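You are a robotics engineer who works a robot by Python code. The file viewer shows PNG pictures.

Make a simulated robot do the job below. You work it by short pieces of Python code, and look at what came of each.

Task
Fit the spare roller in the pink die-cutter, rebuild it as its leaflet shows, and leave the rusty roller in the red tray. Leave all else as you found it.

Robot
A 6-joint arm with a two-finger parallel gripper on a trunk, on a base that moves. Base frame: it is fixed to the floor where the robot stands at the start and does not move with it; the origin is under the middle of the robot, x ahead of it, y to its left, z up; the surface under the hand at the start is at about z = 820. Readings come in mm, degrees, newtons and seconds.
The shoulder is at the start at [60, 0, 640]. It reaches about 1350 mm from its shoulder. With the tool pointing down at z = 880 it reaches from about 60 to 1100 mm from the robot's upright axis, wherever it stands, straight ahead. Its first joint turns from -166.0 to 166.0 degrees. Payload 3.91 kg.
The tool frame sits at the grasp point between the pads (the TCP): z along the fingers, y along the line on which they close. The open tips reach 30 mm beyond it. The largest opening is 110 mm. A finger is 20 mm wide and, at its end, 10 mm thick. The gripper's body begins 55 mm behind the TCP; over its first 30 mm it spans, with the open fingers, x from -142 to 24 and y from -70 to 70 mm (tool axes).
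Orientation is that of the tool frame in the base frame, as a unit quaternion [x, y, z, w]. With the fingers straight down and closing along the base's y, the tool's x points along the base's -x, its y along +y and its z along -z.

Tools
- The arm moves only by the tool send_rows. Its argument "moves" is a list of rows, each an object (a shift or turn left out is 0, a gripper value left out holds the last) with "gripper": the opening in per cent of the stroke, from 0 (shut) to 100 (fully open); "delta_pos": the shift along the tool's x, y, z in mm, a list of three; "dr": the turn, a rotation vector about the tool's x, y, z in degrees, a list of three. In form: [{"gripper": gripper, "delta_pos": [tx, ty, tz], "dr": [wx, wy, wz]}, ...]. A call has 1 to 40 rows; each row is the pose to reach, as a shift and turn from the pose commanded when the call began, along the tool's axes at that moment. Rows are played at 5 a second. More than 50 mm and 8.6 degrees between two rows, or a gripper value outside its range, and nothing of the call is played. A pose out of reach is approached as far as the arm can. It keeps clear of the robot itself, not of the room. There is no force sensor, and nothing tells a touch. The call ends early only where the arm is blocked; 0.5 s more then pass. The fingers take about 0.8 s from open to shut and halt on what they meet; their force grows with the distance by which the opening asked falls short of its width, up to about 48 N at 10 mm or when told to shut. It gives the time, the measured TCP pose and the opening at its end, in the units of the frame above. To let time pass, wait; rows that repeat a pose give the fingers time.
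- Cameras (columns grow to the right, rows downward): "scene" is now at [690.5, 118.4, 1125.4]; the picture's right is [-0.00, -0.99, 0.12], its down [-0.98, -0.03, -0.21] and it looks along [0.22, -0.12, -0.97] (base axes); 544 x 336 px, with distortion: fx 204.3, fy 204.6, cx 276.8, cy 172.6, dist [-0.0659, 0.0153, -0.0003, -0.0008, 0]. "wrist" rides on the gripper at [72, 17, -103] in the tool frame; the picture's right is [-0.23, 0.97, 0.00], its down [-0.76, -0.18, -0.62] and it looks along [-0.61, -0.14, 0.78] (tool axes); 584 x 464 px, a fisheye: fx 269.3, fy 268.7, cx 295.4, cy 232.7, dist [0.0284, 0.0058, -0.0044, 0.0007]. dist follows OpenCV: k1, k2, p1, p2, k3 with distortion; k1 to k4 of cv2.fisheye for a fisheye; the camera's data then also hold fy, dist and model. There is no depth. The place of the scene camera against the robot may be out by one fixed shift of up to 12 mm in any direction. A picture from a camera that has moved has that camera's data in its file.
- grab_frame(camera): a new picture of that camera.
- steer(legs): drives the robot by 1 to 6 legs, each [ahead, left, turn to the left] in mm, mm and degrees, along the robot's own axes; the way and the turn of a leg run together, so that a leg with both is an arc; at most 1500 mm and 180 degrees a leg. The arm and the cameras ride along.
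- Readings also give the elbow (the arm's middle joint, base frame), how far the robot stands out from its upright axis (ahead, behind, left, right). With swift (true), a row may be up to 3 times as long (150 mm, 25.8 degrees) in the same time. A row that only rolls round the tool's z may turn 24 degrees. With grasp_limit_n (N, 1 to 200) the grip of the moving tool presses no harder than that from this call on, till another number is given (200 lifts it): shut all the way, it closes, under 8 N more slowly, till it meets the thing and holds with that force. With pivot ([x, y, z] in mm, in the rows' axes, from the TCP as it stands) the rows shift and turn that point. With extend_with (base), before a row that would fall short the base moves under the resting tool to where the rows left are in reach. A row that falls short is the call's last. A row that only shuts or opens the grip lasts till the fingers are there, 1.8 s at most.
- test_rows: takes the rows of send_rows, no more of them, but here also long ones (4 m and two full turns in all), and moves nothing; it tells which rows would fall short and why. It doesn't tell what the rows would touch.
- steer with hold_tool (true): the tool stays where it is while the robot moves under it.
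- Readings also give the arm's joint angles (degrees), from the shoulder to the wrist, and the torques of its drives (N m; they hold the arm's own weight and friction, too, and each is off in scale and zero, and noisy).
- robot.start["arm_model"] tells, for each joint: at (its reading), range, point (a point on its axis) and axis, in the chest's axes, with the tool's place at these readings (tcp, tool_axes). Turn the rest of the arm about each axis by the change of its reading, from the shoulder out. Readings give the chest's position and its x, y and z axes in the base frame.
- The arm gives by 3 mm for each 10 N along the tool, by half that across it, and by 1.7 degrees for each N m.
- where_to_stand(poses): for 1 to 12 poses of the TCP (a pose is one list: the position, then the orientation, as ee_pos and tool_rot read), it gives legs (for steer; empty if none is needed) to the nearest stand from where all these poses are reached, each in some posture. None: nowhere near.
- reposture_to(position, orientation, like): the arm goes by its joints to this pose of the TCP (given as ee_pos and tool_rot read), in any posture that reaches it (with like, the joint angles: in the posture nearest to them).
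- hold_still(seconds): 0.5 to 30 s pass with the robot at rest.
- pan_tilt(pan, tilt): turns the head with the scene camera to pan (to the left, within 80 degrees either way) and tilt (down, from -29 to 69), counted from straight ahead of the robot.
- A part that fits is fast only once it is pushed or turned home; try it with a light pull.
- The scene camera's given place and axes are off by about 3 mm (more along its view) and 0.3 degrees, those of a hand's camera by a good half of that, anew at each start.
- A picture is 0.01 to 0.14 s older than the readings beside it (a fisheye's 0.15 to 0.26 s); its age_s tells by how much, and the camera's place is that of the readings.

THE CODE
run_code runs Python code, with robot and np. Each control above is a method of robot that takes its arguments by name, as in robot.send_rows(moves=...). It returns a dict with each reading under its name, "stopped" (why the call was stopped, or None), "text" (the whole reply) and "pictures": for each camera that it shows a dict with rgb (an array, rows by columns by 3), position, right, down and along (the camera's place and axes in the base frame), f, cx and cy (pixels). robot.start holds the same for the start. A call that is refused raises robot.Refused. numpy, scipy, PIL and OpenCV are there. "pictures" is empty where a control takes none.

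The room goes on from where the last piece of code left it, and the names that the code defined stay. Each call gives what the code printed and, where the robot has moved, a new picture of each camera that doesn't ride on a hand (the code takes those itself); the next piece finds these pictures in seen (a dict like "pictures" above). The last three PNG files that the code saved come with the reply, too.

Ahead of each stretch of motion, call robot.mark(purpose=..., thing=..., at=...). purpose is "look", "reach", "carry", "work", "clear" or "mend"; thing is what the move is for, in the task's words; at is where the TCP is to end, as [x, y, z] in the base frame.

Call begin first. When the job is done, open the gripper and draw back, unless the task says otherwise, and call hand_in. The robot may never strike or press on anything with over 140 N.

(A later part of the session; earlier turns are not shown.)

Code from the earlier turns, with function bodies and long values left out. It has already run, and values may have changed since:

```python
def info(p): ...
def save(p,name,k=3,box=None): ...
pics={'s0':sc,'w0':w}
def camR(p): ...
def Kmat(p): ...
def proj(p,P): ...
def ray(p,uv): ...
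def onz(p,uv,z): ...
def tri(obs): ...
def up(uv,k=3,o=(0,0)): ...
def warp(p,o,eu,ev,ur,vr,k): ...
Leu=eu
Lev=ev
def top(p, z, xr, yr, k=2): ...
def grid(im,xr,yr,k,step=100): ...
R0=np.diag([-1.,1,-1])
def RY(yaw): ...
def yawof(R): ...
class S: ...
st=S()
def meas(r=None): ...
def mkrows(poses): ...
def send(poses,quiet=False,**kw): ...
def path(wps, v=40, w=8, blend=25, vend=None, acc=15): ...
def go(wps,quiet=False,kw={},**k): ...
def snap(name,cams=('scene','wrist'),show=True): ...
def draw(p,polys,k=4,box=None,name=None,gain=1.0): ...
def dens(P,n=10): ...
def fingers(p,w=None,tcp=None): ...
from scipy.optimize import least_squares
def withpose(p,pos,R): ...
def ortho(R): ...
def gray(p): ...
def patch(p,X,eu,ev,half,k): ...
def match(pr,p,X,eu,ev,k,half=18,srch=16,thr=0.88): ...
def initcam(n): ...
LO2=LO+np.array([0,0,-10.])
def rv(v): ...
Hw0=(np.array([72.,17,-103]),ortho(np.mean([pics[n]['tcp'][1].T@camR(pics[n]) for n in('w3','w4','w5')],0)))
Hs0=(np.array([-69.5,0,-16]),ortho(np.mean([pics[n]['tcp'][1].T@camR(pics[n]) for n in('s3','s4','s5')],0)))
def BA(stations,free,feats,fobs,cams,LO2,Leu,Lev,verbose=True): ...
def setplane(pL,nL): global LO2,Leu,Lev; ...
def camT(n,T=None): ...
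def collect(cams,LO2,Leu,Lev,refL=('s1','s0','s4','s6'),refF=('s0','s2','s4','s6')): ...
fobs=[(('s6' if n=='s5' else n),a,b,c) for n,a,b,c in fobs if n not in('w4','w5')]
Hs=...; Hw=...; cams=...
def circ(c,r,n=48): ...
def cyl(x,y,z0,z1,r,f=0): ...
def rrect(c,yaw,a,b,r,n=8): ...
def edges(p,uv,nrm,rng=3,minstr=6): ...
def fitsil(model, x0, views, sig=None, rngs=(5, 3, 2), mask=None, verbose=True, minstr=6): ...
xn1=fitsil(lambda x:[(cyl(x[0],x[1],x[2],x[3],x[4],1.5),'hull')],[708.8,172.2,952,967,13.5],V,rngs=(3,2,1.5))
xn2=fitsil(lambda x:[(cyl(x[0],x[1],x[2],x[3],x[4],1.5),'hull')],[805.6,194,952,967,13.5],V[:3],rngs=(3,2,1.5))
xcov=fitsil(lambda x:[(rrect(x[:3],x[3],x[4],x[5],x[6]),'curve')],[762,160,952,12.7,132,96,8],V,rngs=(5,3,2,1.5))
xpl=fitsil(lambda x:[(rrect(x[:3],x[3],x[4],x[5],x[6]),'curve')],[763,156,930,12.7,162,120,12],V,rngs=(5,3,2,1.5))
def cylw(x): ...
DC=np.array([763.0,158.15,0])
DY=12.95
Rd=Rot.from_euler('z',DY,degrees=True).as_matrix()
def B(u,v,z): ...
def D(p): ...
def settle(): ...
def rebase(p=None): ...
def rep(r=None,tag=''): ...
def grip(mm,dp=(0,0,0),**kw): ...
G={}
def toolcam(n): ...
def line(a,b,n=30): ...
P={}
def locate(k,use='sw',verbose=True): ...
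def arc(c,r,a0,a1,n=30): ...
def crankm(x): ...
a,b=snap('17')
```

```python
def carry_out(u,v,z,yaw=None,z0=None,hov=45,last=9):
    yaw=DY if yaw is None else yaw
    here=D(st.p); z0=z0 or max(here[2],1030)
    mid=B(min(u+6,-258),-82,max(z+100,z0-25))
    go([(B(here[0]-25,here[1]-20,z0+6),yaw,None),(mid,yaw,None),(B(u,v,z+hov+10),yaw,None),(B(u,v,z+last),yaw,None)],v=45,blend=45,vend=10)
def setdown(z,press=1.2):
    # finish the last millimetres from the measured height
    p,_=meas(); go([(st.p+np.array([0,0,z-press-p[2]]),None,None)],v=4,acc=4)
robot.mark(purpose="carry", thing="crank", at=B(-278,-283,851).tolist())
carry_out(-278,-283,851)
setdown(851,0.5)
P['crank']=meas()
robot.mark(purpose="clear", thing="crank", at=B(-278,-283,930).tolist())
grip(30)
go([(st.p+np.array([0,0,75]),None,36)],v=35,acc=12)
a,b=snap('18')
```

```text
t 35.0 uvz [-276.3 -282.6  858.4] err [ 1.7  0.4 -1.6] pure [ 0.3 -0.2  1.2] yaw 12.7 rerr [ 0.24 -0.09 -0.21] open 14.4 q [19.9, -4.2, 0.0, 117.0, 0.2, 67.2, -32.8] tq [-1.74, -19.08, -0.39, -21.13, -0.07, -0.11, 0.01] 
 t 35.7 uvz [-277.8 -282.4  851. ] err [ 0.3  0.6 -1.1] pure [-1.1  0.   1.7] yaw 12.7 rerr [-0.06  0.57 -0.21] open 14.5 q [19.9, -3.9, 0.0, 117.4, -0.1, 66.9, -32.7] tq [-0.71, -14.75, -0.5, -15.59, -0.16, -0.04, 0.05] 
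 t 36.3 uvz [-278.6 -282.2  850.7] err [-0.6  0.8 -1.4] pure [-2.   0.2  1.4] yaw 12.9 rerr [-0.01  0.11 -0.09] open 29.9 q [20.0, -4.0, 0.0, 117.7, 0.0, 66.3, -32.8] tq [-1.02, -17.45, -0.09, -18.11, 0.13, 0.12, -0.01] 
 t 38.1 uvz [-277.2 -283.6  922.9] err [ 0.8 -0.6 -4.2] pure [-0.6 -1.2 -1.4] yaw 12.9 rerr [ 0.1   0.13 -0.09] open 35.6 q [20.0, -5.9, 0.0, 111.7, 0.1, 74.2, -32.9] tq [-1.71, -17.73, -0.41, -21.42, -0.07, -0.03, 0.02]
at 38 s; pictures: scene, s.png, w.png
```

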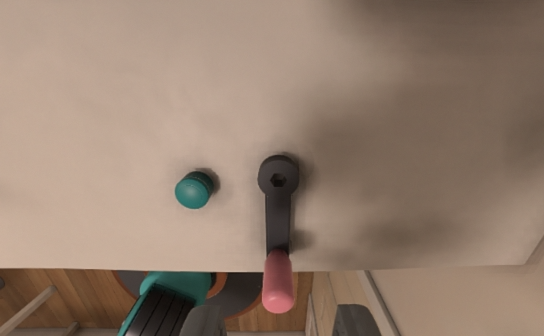

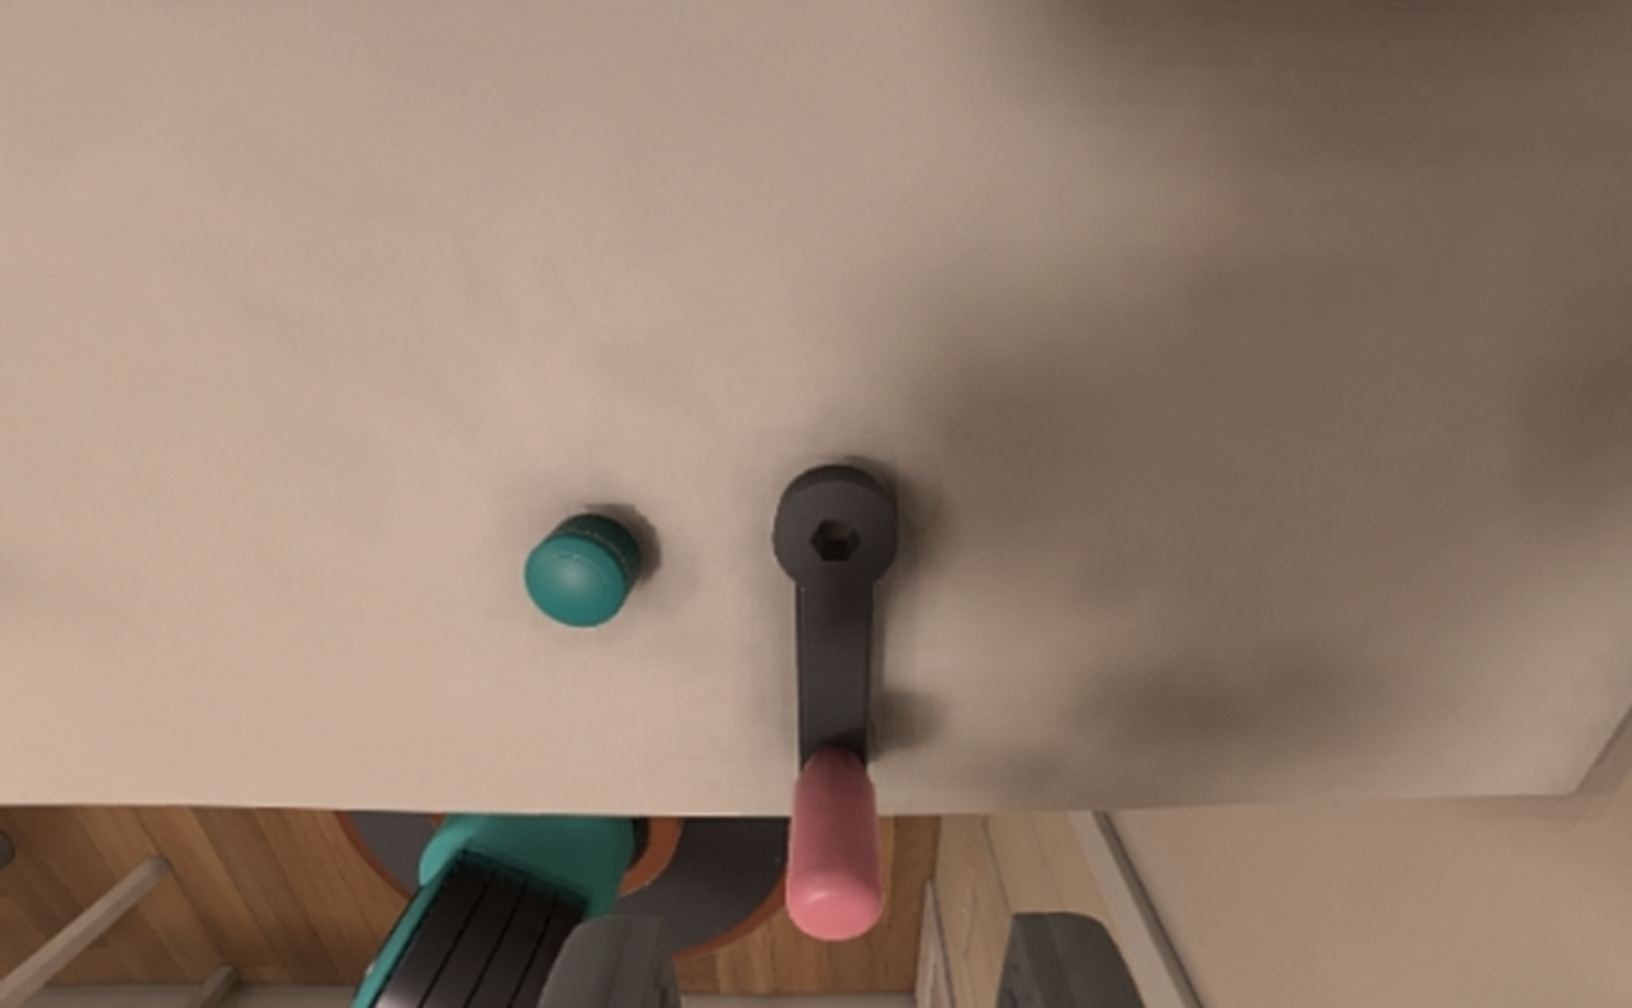

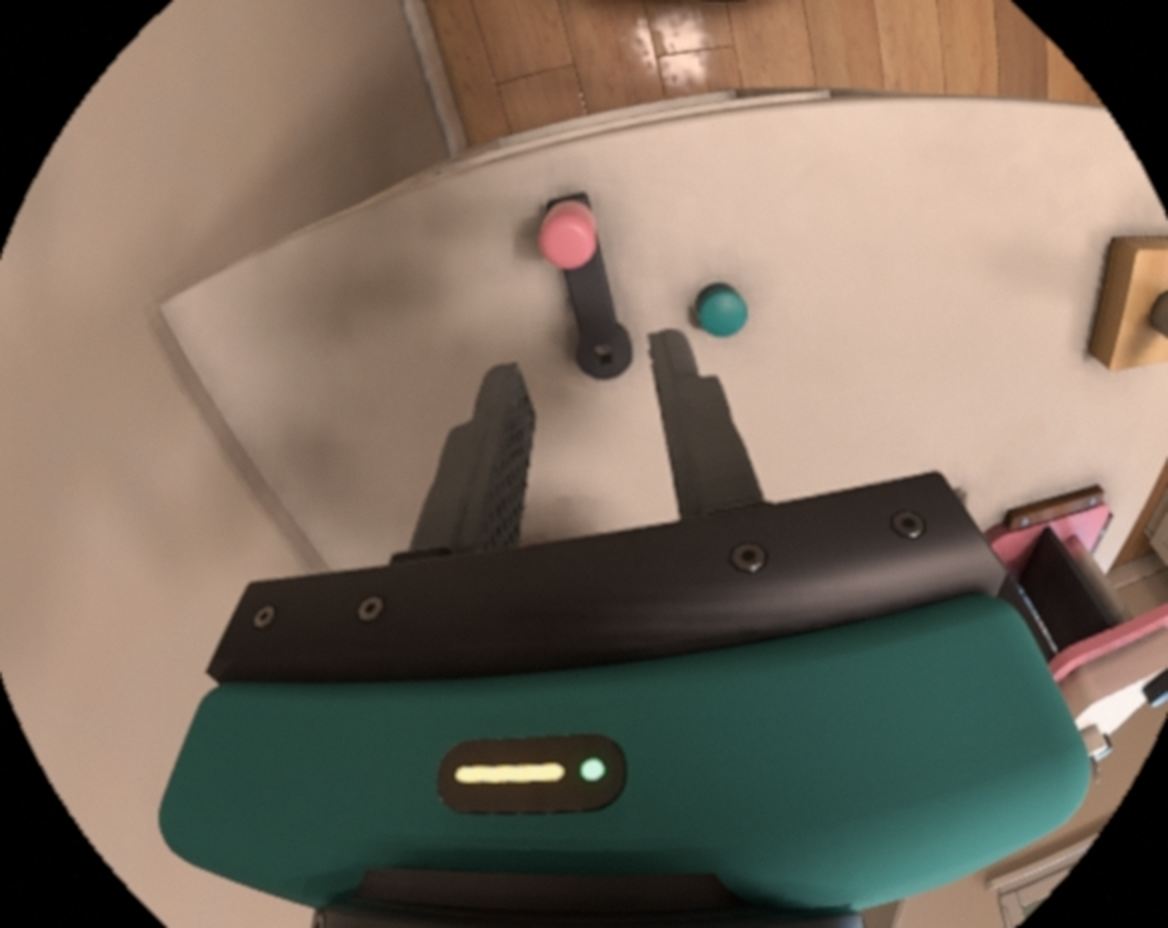

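```python
def boxpts(lo,hi,step=12):
    ax=[np.linspace(a,b,max(2,int((b-a)/step)+1)) for a,b in zip(lo,hi)]
    g=np.stack(np.meshgrid(*ax,indexing='ij'),-1).reshape(-1,3)
    return g[((g==np.array(lo))|(g==np.array(hi))).any(1)]
HAND={'body':boxpts((-26,-72,-200),(26,72,-55)),'head':boxpts((-112,-40,-160),(-50,40,-12)),'cam':boxpts((24,-8,-135),(95,42,-85))}
def sdbox(P,lo,hi):
    lo,hi=np.array(lo,float),np.array(hi,float); q=np.abs(P-(lo+hi)/2)-(hi-lo)/2
    return np.linalg.norm(np.maximum(q,0),axis=1)+np.minimum(q.max(1),0)
OBS={'table':((-338,-490,780),(700,130,820.6)),'wall':((-900,-600,0),(900,-488,2000)),'spare':((-251,8,820),(-226,33,957)),'dc':((-80,-60,820),(80,60,969)),'shaft':((-5,-23,820),(5,-13,994)),'tray':((-155,-395,820),(30,-285,865))}
Ln_=np.cross(Leu,Lev)
def clear(poses,extra=None,skip=()):
    best={}
    for p,R,g in poses:
        w=g*1.1/2; parts=dict(HAND)
        parts['fing']=np.vstack([boxpts((-10,w,5),(10,w+10,30),10),boxpts((-10,-w-10,5),(10,-w,30),10),boxpts((-11,w,-55),(11,w+18,5),10),boxpts((-11,-w-18,-55),(11,-w,5),10)])
        if extra is not None: parts['held']=extra
        for hn,Pt in parts.items():
            W=p+Pt@R.T; Q=(W-DC)@Rd
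            ds={on:sdbox(Q,*b).min() for on,b in OBS.items() if on not in skip}
            ds['leaf']=sdbox((W-LO2)@np.stack([Leu,Lev,Ln_],1),(-395,-28,-4),(12,280,4)).min()
            for on,d in ds.items(): best[(hn,on)]=min(best.get((hn,on),1e9),d)
    return [(k,round(float(v))) for k,v in sorted(best.items(),key=lambda kv:kv[1])[:6]]
NF=(49.6,25.85); NN=(-49.6,25.85)
ps=path([(B(-265,-110,1025),-35,38),(B(-60,5,1052),-110,42),(B(*NF,1045),-150,42),(B(*NF,1015),-150,42)],v=45,w=8.2,blend=40,vend=12)
print(len(ps),clear(ps))
print(robot.test_rows(moves=mkrows(ps))['text'])
```

```text
23 [(('fing', 'dc'), 16), (('head', 'leaf'), 21), (('fing', 'shaft'), 25), (('head', 'shaft'), 33), (('head', 'dc'), 58), (('head', 'tray'), 80)]
every row is in reach
at 38 s; pictures: scene
```

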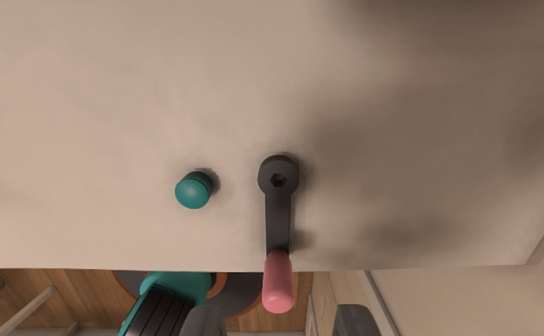

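```python
robot.mark(purpose="reach", thing="far nut", at=B(*NF,988.5).tolist())
send(ps); settle(); rep()
a,b=snap('19')
```

```text
t 43.7 uvz [  50.1   24.8 1011.7] err [ 0.5 -1.  -3.3] pure [-0.9 -1.6 -0.5] yaw -150.1 rerr [-0.03  0.11 -0.09] open 41.6 q [-14.6, 17.1, 0.0, 74.9, 0.1, 87.9, 164.6] tq [-0.98, -40.55, -0.35, -20.99, -0.1, 0.14, -0.09] 
 t 44.2 uvz [  50.1   25.  1011.8] err [ 0.5 -0.9 -3.2] pure [-0.9 -1.5 -0.4] yaw -150.1 rerr [-0.03  0.11 -0.09] open 41.6 q [-14.6, 17.1, 0.0, 74.9, 0.1, 87.9, 164.6] tq [-1.95, -40.14, -0.33, -21.37, -0.08, 0.15, -0.06]
at 44 s; pictures: scene, s.png, w.png
```

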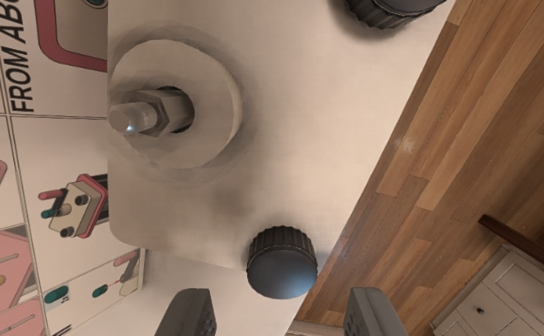

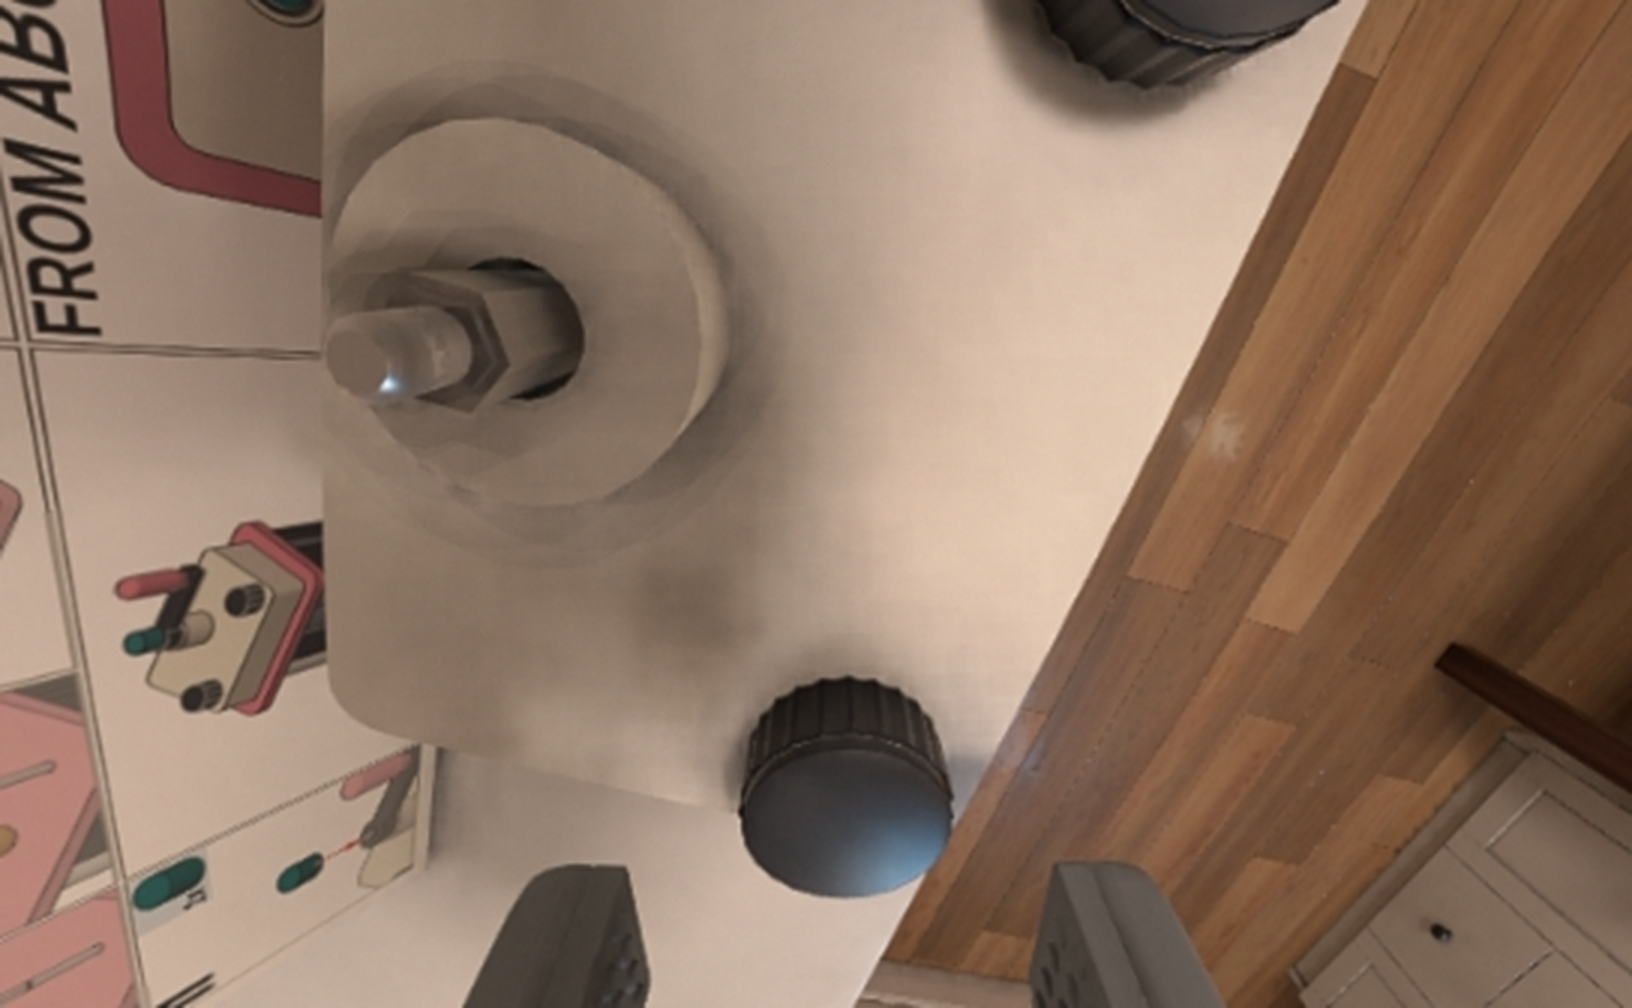

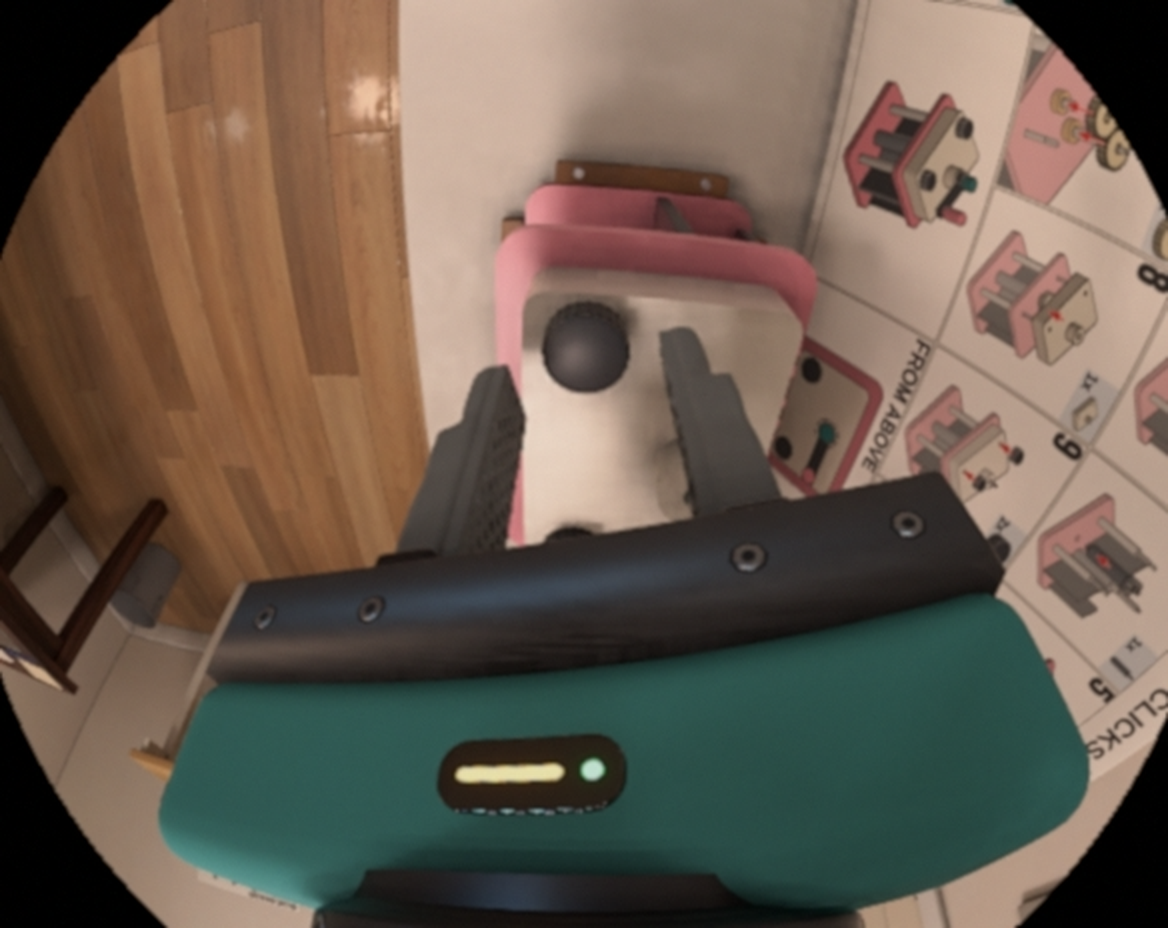

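```python
print(pics['s19']['head'])
q=pics['s19']; t,R=q['tcp']; print(R.T@(q['position']-t))
SH=np.array([3.,0,-12.]); Hs=(np.array([-68.8,1,-24.2]),Hs[1]); Hs0=(np.array([-69.5,0,-26.]),Hs0[1])
def camT(n,T=None):
    t,R=T or pics[n]['tcp']; H=Hw if n[0]=='w' else Hs
    return withpose(pics[n],t+R@H[0]+(SH if n[0]=='s' else 0),R@H[1])
def toolcam(n):
    t,R=pics[n]['tcp']; H=Hw if n[0]=='w' else Hs
    return withpose(pics[n],R0@(H[0]+(R.T@SH if n[0]=='s' else 0)),R0@H[1])
def BA(stations,free,feats,fobs,cams,LO2,Leu,Lev,verbose=True):
    ns=len(stations); nf=len(free); Ln=np.cross(Leu,Lev)
    nb=12+6*ns+6*nf+3+3+3+3
    def unpack(x):
        Hw=(Hw0[0]+x[0:3],Hw0[1]@rv(x[3:6])); Hs=(Hs0[0]+x[6:9],Hs0[1]@rv(x[9:12])); C={};T={}; sh=x[-3:]+np.array([0,0,-10.])
        for i,k in enumerate(stations):
            t,R=pics['w'+k]['tcp']; d=x[12+6*i:18+6*i]; t=t+d[:3]; R=rv(d[3:])@R; T[k]=(t,R)
            C['w'+k]=withpose(pics['w'+k],t+R@Hw[0],R@Hw[1]); C['s'+k]=withpose(pics['s'+k],t+R@Hs[0]+sh,R@Hs[1])
        o=12+6*ns
        for i,n in enumerate(free):
            d=x[o+6*i:o+6*i+6]; c=initcam(n); C[n]=withpose(c,c['position']+d[:3],rv(d[3:])@camR(c))
        o+=6*nf
        return Hw,Hs,T,C,x[o:o+3],x[o+3:o+6],x[o+6:o+9],sh
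    from collections import defaultdict
    refs=[next(iter(f['o'])) for f in feats]
    loc=np.array([camR(cams[r_]).T@ray(cams[r_],f['o'][r_]) for r_,f in zip(refs,feats)])
    isL=np.array([f['kind']=='L' for f in feats]); refs=np.array(refs)
    ob=defaultdict(list)
    for i,f in enumerate(feats):
        for n,uv in list(f['o'].items())[1:]: ob[n].append((i,uv[0],uv[1]))
    ob={n:np.array(v) for n,v in ob.items()}
    def res(x,parts=False):
        Hw,Hs,T,C,pl,fl,fg,sh=unpack(x)
        O=np.zeros((len(feats),3));D=O.copy()
        for n in set(refs): m=refs==n; O[m]=C[n]['position']; D[m]=loc[m]@camR(C[n]).T
        nL=Ln+pl[1]*.01*Leu+pl[2]*.01*Lev; pL=LO2+pl[0]*Ln
        N=np.where(isL[:,None],nL,np.array([fl[1]*.01,fl[2]*.01,1.])); P0=np.where(isL[:,None],pL,np.array([0,0,fl[0]]))
        X=O+D*(((P0-O)*N).sum(1)/(D*N).sum(1))[:,None]
        r1={n:np.nan_to_num(proj(C[n],X[v[:,0].astype(int)])-v[:,1:],nan=5) for n,v in ob.items()}
        r2=[]
        for n,sx,sy,uv in fobs:
            t,R=T[n[1:] if n not in free else '3']; r2.append(proj(C[n],t+R@np.array([sx*(9.5+fg[0]),sy*(pics[n]['open']/2+fg[1]),30+fg[2]]))-uv)
        pr=[x[0:3]/1.5,x[3:6]/.2,x[6:9]/3,x[9:12]/.4,fl/np.array([4,.1,.1]),fg/np.array([1,.7,.3]),x[-3:]/np.array([8,8,2])]
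        for i in range(ns): pr.append(x[12+6*i:18+6*i]/np.array([.45]*3+[.1]*3))
        for i in range(nf): pr.append(x[12+6*ns+6*i:18+6*ns+6*i]/np.array([6]*3+[.5]*3))
        if parts: return r1,np.array(r2),X,(pL,nL)
        e=np.concatenate([v.ravel() for v in r1.values()])/.4
        e=np.sign(e)*np.sqrt(2*np.log1p(e*e/2))
        return np.concatenate([e,np.array(r2).ravel()/.6]+pr)
    sol=least_squares(res,np.zeros(nb)); x=sol.x
    r1,r2,X,pl=res(x,True); out=unpack(x)
    if verbose:
        sd=np.sqrt(np.diag(np.linalg.inv(sol.jac.T@sol.jac)))
        print('Hw',out[0][0].round(2),x[3:6].round(2),'sd',sd[:6].round(2));print('Hs',out[1][0].round(2),x[9:12].round(2),'sd',sd[6:12].round(2),'shift',out[-1].round(2))
        print('stations',x[12:12+6*ns].reshape(-1,6).round(2)); print('pl,fl,fg',x[-12:-3].round(2))
        print({n:(len(v),round(float(np.median(np.linalg.norm(v,axis=1))),2)) for n,v in r1.items()}); print(r2.round(1).tolist())
    return out,pl
fobs+=[('s19',-1,1,up((627,866))),('s19',-1,-1,up((1058,863))),('w6',1,-1,up((297,298),8,(215,145))),('w6',1,1,up((932,166),8,(215,145))),('s15',-1,1,up((692,917))),('s15',-1,-1,up((989,914)))]
cb={n:cams[n] for n in ['s0','s1','s2','s3','s4','s6','w3','w6','s15','w15']}; cb['s19']=camT('s19'); cb['w19']=camT('w19')
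for it in range(2):
    feats=collect(cb,LO2,Leu,Lev,refL=('s1','s0','s4','s6'))
    (Hw,Hs,T,C,_,_,fg,SH),(pL,nL)=BA(['3','4','6','15','19'],['s0','s1','s2'],feats,fobs,cb,LO2,Leu,Lev,it==1); setplane(pL,nL)
    cb={n:C[n] for n in cb}
cams.update(cb)
V=[cams[n] for n in('s0','s4','s6','w6','s15','w15','s19','w19')]
xn2=fitsil(lambda x:[(cyl(x[0],x[1],x[2],x[3],x[4],1.5),'hull')],xn2,[V[i] for i in(0,2,4,6,7)],rngs=(3,2,1.5))
xn1=fitsil(lambda x:[(cyl(x[0],x[1],x[2],x[3],x[4],1.5),'hull')],xn1,V[:6],rngs=(3,2,1.5))
xcov=fitsil(lambda x:[(rrect(x[:3],x[3],x[4],x[5],x[6]),'curve')],xcov,V,rngs=(3,2,1.5))
xpl=fitsil(lambda x:[(rrect(x[:3],x[3],x[4],x[5],x[6]),'curve')],xpl,V[:6]+V[7:],rngs=(3,2,1.5))
print(D(xn1),D(xn2),D(xcov),D(xpl))
```

```text
(-0.1, 22.1)
[-68.6777868   -0.03381884 -25.36731078]
Hw [  72.95   18.12 -105.27] [-0.07  0.01  0.02] sd [0.25 0.18 0.41 0.05 0.06 0.08]
Hs [-68.     0.82 -23.23] [-0.16  0.28  0.16] sd [0.19 0.13 1.67 0.05 0.06 0.07] shift [  3.77   1.23 -10.99]
stations [[ 0.23  0.01  0.42 -0.   -0.07  0.  ]
 [-0.02 -0.37  0.19 -0.03  0.09  0.04]
 [ 0.23  0.61 -0.26 -0.07 -0.03 -0.04]
 [-0.68 -0.03  0.04  0.09 -0.05 -0.05]
 [ 0.16 -0.23 -0.36  0.03 -0.06  0.05]]
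pl,fl,fg [ 0.02  0.04 -0.02  1.9  -0.02 -0.03 -0.2   0.82  0.05]
{'w19': (198, 0.19), 's1': (161, 0.11), 's0': (132, 0.12), 's19': (55, 0.18), 'w6': (249, 0.17), 's15': (118, 0.13), 'w15': (207, 0.19), 's4': (94, 0.17), 's6': (107, 0.12), 'w3': (66, 0.26), 's3': (92, 0.17), 's2': (42, 0.19)}
[[-1.0, -0.4], [-0.5, 0.2], [-0.3, 0.1], [0.0, -0.1], [-0.1, 0.1], [-0.2, 0.3], [-0.2, -0.0], [0.1, 0.1], [0.1, -0.1], [-0.2, -0.1], [0.6, 0.0], [0.1, -0.4], [-0.5, 0.6], [-0.5, 0.3], [-0.6, 0.1], [-0.6, 0.0]]
[806.04 194.29 956.09 969.18  13.59] [(62, 0.28), (75, 0.44), (132, 0.19), (114, 0.29), (71, 0.29)]
[709.15 172.11 956.01 969.19  13.54] [(67, 0.11), (59, 0.19), (58, 0.25), (54, 0.22), (84, 0.21), (66, 0.13)]
[763.32 158.04 956.05  12.93 131.47  93.55   8.14] [(230, 0.26), (183, 0.39), (258, 0.36), (217, 0.33), (368, 0.27), (216, 0.27), (251, 0.36), (158, 0.27)]
[763.43 157.95 930.08  13.09 159.12 119.33  13.98] [(178, 0.18), (186, 0.23), (249, 0.23), (219, 0.18), (254, 0.38), (193, 0.15), (125, 0.28)]
[-49.35  25.67 956.01] [ 50.04  25.58 956.09] [  0.29  -0.18 956.05] [  0.38  -0.29 930.08]
at 44 s; pictures: none, as the robot has not moved
```

```python
REF=[]
for f in feats:
    if len(f['o'])>=3:
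        n0=next(iter(f['o'])); r_=ray(cams[n0],f['o'][n0]); O=cams[n0]['position']
        if f['kind']=='L':
            Ln_=np.cross(Leu,Lev); REF.append((cams[n0],O+r_*((LO2-O)@Ln_)/(r_@Ln_),Leu,Lev,1.5,8))
        else: REF.append((cams[n0],O+r_*(1.9-O[2])/r_[2],np.eye(3)[0],np.eye(3)[1],.25,4))
NF=(50.0,25.6); NN=(-49.4,25.65); DR=(0.3,-18.0)
def setoff(o): rebase(st.p+st.off+Rd@np.array(o,float))
setoff((-0.9,-0.6,0.8))
go([(B(*NF,988.3),-150,37)],v=10,acc=5,vend=4)
robot.mark(purpose="work", thing="far nut", at=B(*NF,988.5).tolist())
send([(st.p,st.R,0)])
a,b=snap('20',show=False); save(a,'s.png',3); save(b,'w.png',4,(200,80,400,280))
```

```text
t 46.0 uvz [ 50.   25.3 988.1] err [ 0.  -0.3 -0.2] pure [-0.9 -0.9  0.6] yaw -150.1 rerr [ 0.14 -0.08 -0.09] open 36.7 q [-14.6, 16.8, 0.0, 77.7, 0.1, 85.2, 164.6] tq [-0.84, -40.61, -0.49, -20.22, -0.23, -0.01, -0.05] 
 t 46.5 uvz [ 49.6  25.4 987.9] err [-0.4 -0.2 -0.4] pure [-1.3 -0.8  0.4] yaw -150.0 rerr [0.   0.   0.02] open 25.5 q [-14.6, 16.8, 0.0, 77.7, 0.0, 85.3, 164.6] tq [-1.2, -39.13, -0.09, -21.07, -0.48, -0.09, 0.07]
at 47 s; pictures: scene, s.png, w.png
```

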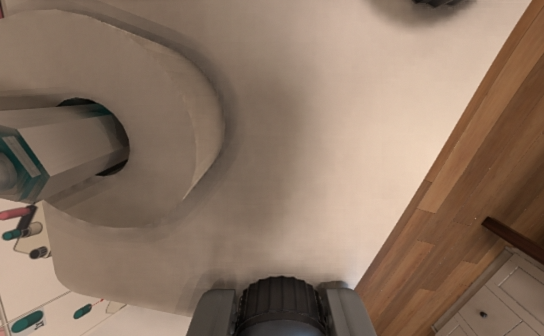

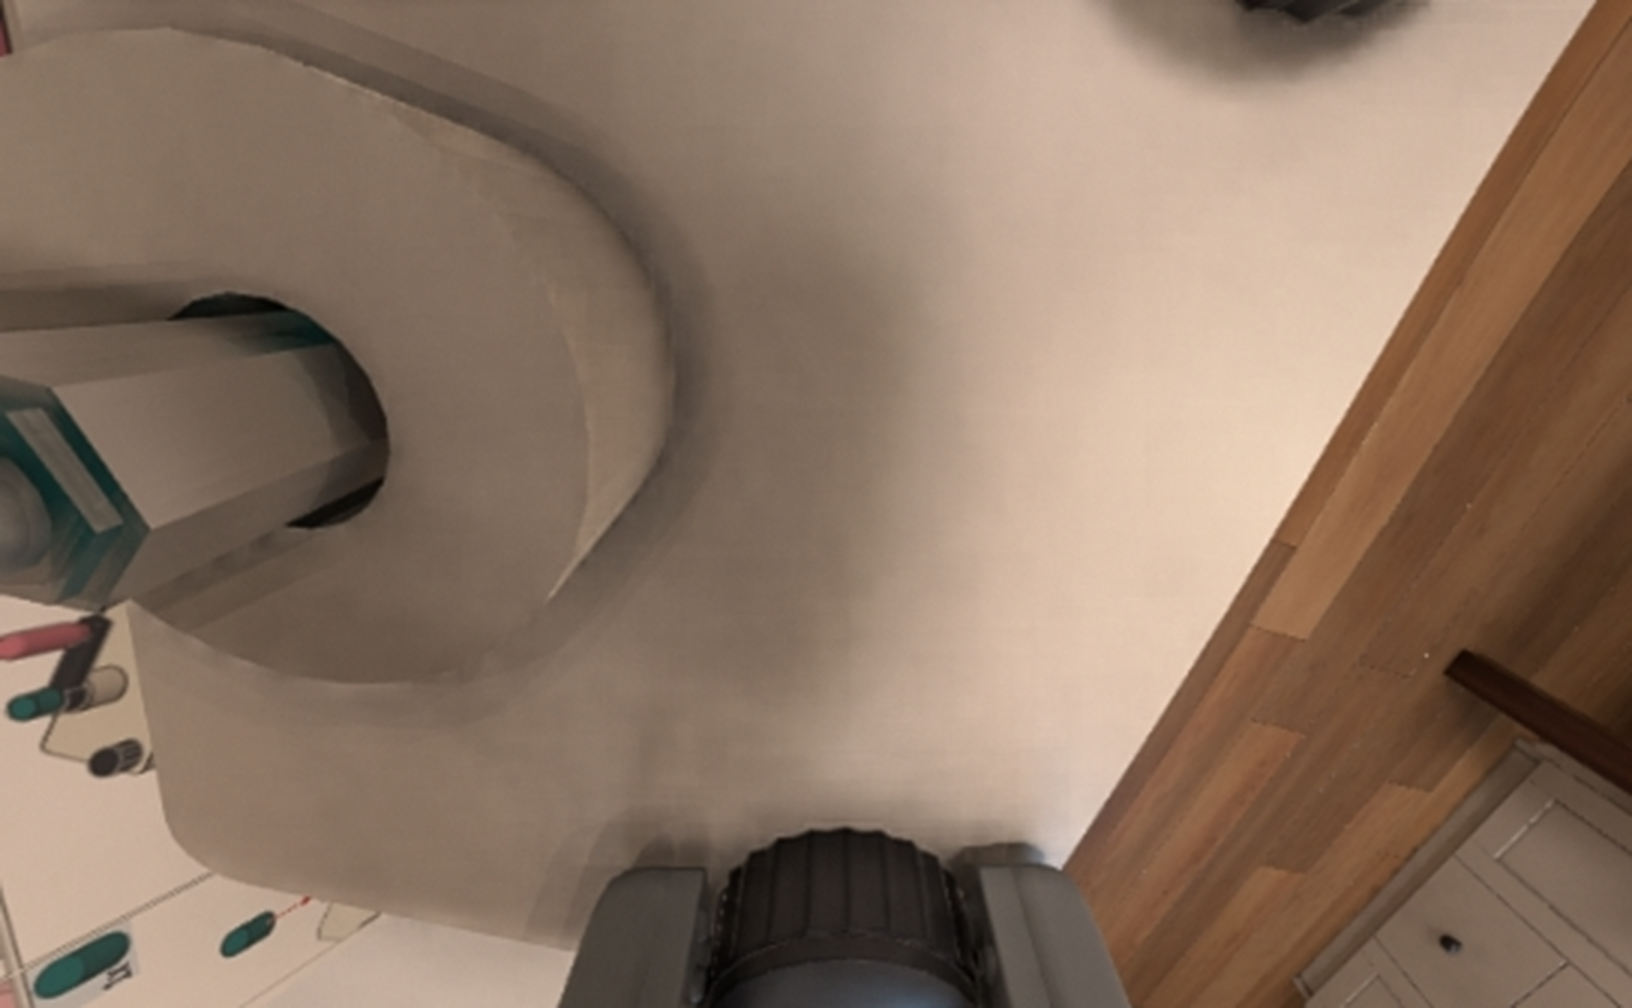

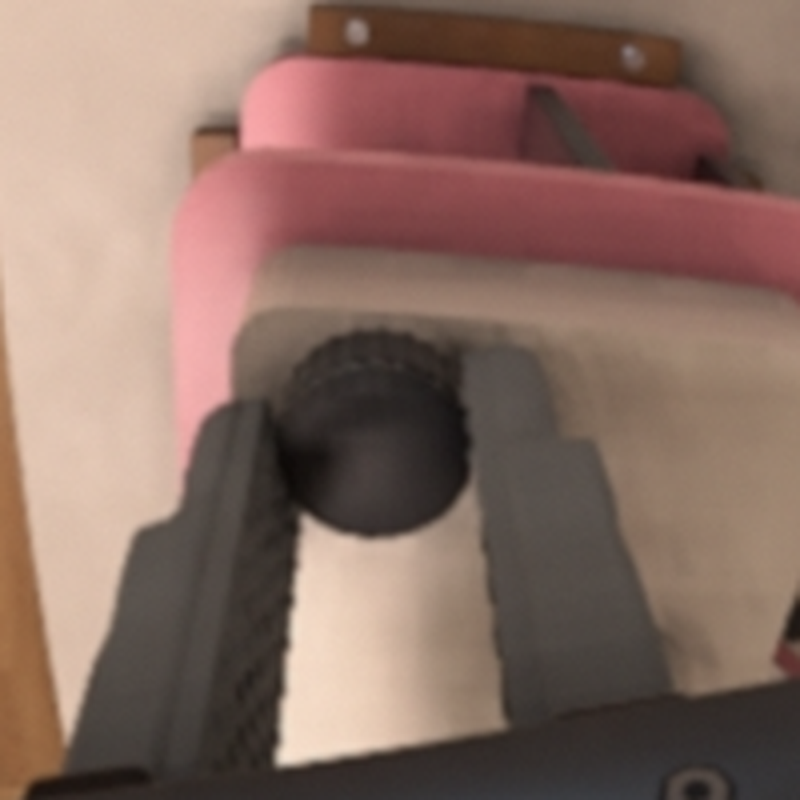

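```python
def roll(deg,step=20,dz=0,quiet=False,first=None,**kw):
    y0=st.R.copy(); p0=st.p.copy(); n=int(np.ceil(abs(deg)/step)); a=np.linspace(0,deg,n+1)[1:]
    return send([(p0+np.array([0,0,dz*x/deg]),rv([0,0,x])@y0,st.g) for x in a],quiet,**kw)
roll(20,5); roll(60,12)
a,b=snap('21',show=False); save(a,'s.png',3)
```

```text
t 47.7 uvz [ 51.   25.9 988.6] err [1.  0.3 0.3] pure [ 0.1 -0.3  1.1] yaw -130.1 rerr [-0.1   0.21 -0.1 ] open 25.2 q [-14.6, 17.0, 0.0, 77.5, 0.0, 85.5, 144.7] tq [-0.12, -42.01, -0.56, -21.29, -0.21, 0.5, -0.04] 
 t 49.2 uvz [ 51.3  25.6 988.7] err [ 1.3 -0.   0.4] pure [ 0.4 -0.6  1.2] yaw -70.2 rerr [-0.16 -0.03 -0.21] open 25.2 q [-14.6, 16.9, 0.0, 77.5, -0.1, 85.3, 84.9] tq [-1.2, -43.99, -0.36, -20.14, -0.38, 0.88, 0.1]
at 49 s; pictures: scene, s.png
```

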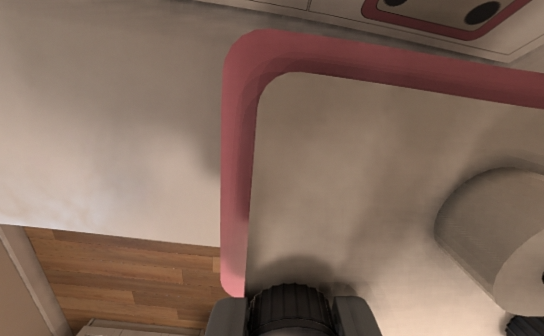

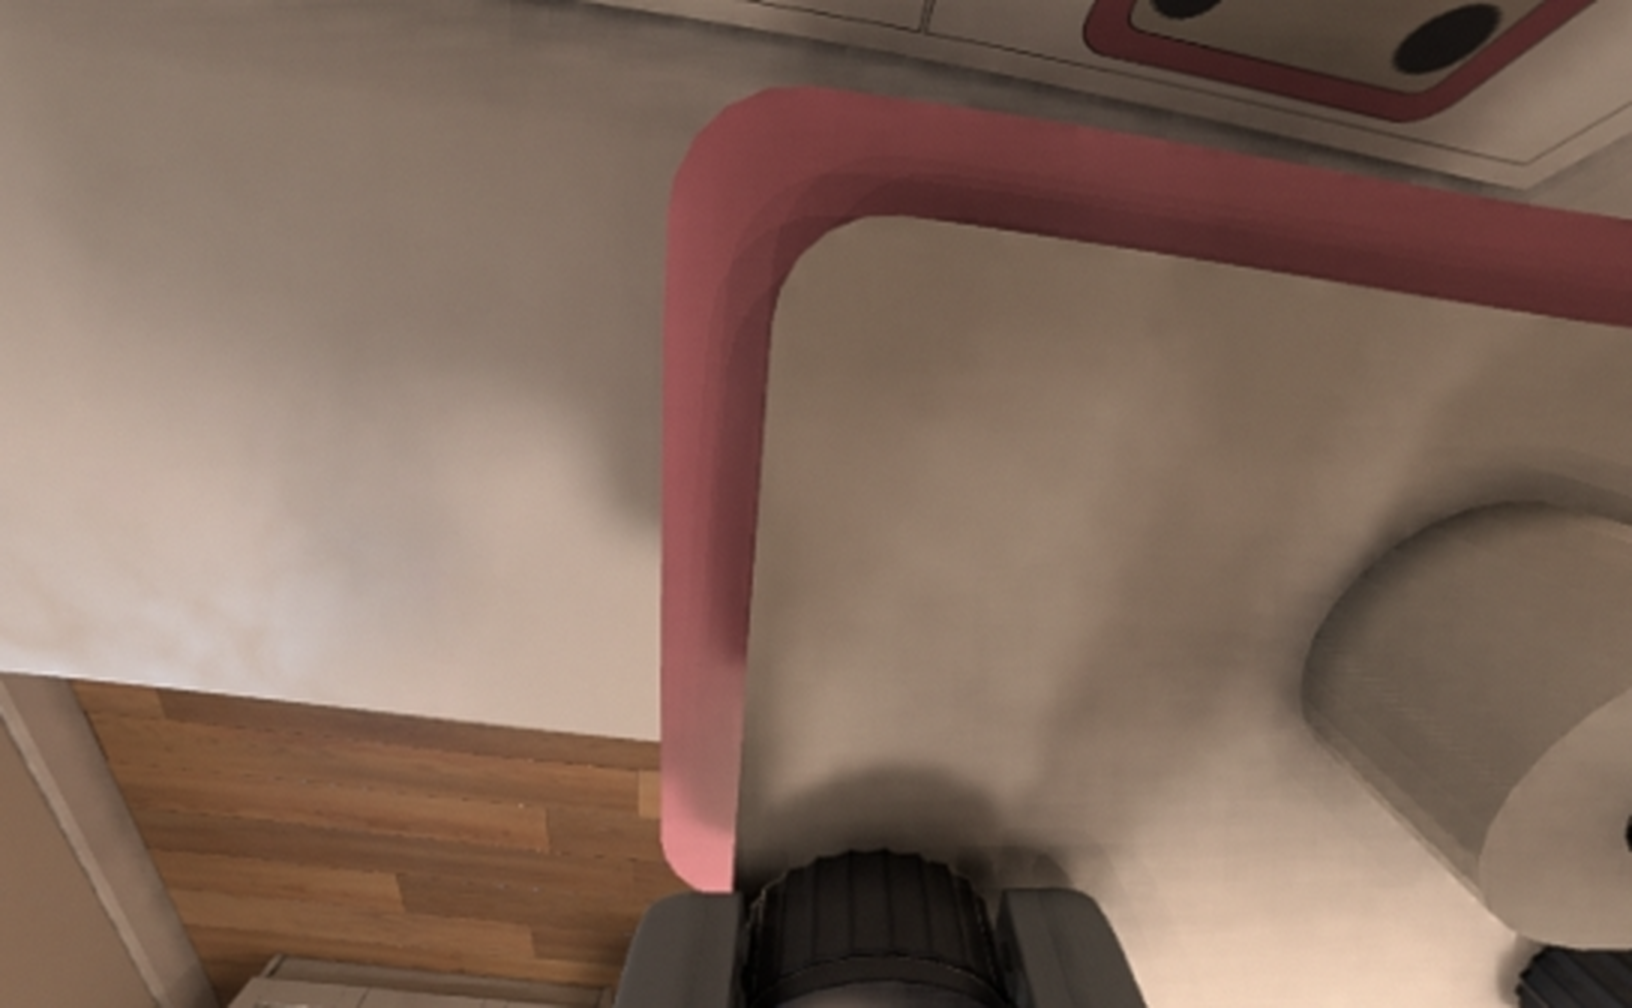

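```python
try:
    roll(125,21,dz=1.2)
except robot.Refused as e:
    print('refused',e); roll(125,21)
a,b=snap('22',show=False); save(a,'s.png',3)
```

```text
t 50.8 uvz [ 50.9  26.5 989.1] err [ 0.9  0.9 -0.4] pure [0.  0.3 0.4] yaw 54.7 rerr [ 0.21 -0.15 -0.33] open 24.9 q [-14.7, 16.7, 0.0, 77.6, 0.1, 85.0, -40.1] tq [0.8, -46.14, -0.38, -21.71, -0.88, 1.36, 0.07]
at 51 s; pictures: scene, s.png
```

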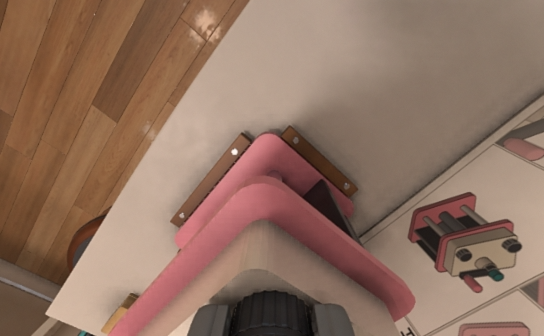

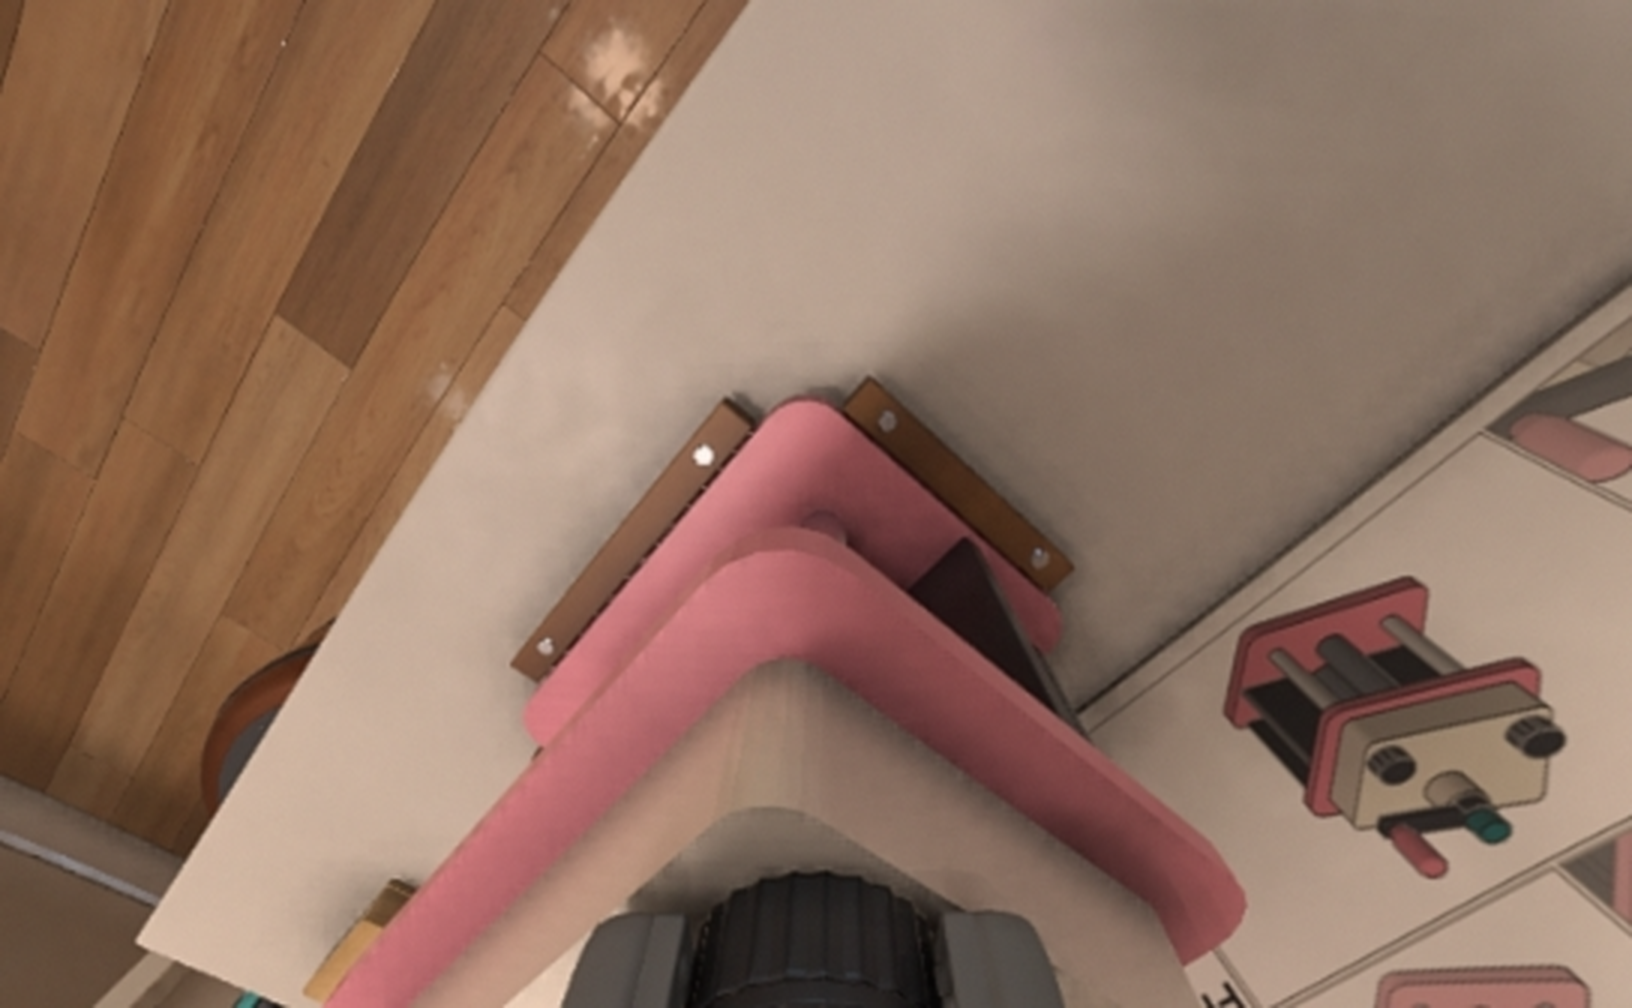

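```python
send([(st.p+Rd@np.array([0.8,0.4,0.2]),rv([0,0,8])@st.R,0)]+[(st.p+Rd@np.array([0.8,0.4,0.2+0.15*i]),rv([0,0,8+20*i])@st.R,0) for i in range(1,7)])
a,b=snap('23',show=False); save(a,'s.png',3)
go([(st.p+np.array([0,0,3]),None,None)],v=3,acc=3)
```

```text
t 52.6 uvz [ 48.9  26.2 989.4] err [-1.9  0.3 -1.2] pure [-2.8 -0.3 -0.4] yaw -176.9 rerr [0.11 0.23 0.09] open 25.5 q [-14.6, 16.9, 0.0, 77.4, 0.2, 85.7, -168.6] tq [1.14, -43.66, -0.25, -24.54, -0.41, -0.44, 0.1] 
 t 53.0 uvz [ 49.   26.1 989.5] err [-1.8  0.1 -4.1] pure [-2.7 -0.5 -3.3] yaw -176.9 rerr [0.11 0.23 0.09] open 25.5 q [-14.6, 16.9, 0.0, 77.3, 0.2, 85.7, -168.6] tq [-0.87, -47.47, -0.33, -27.15, 0.03, -0.09, 0.11]
at 53 s; pictures: scene, s.png
```

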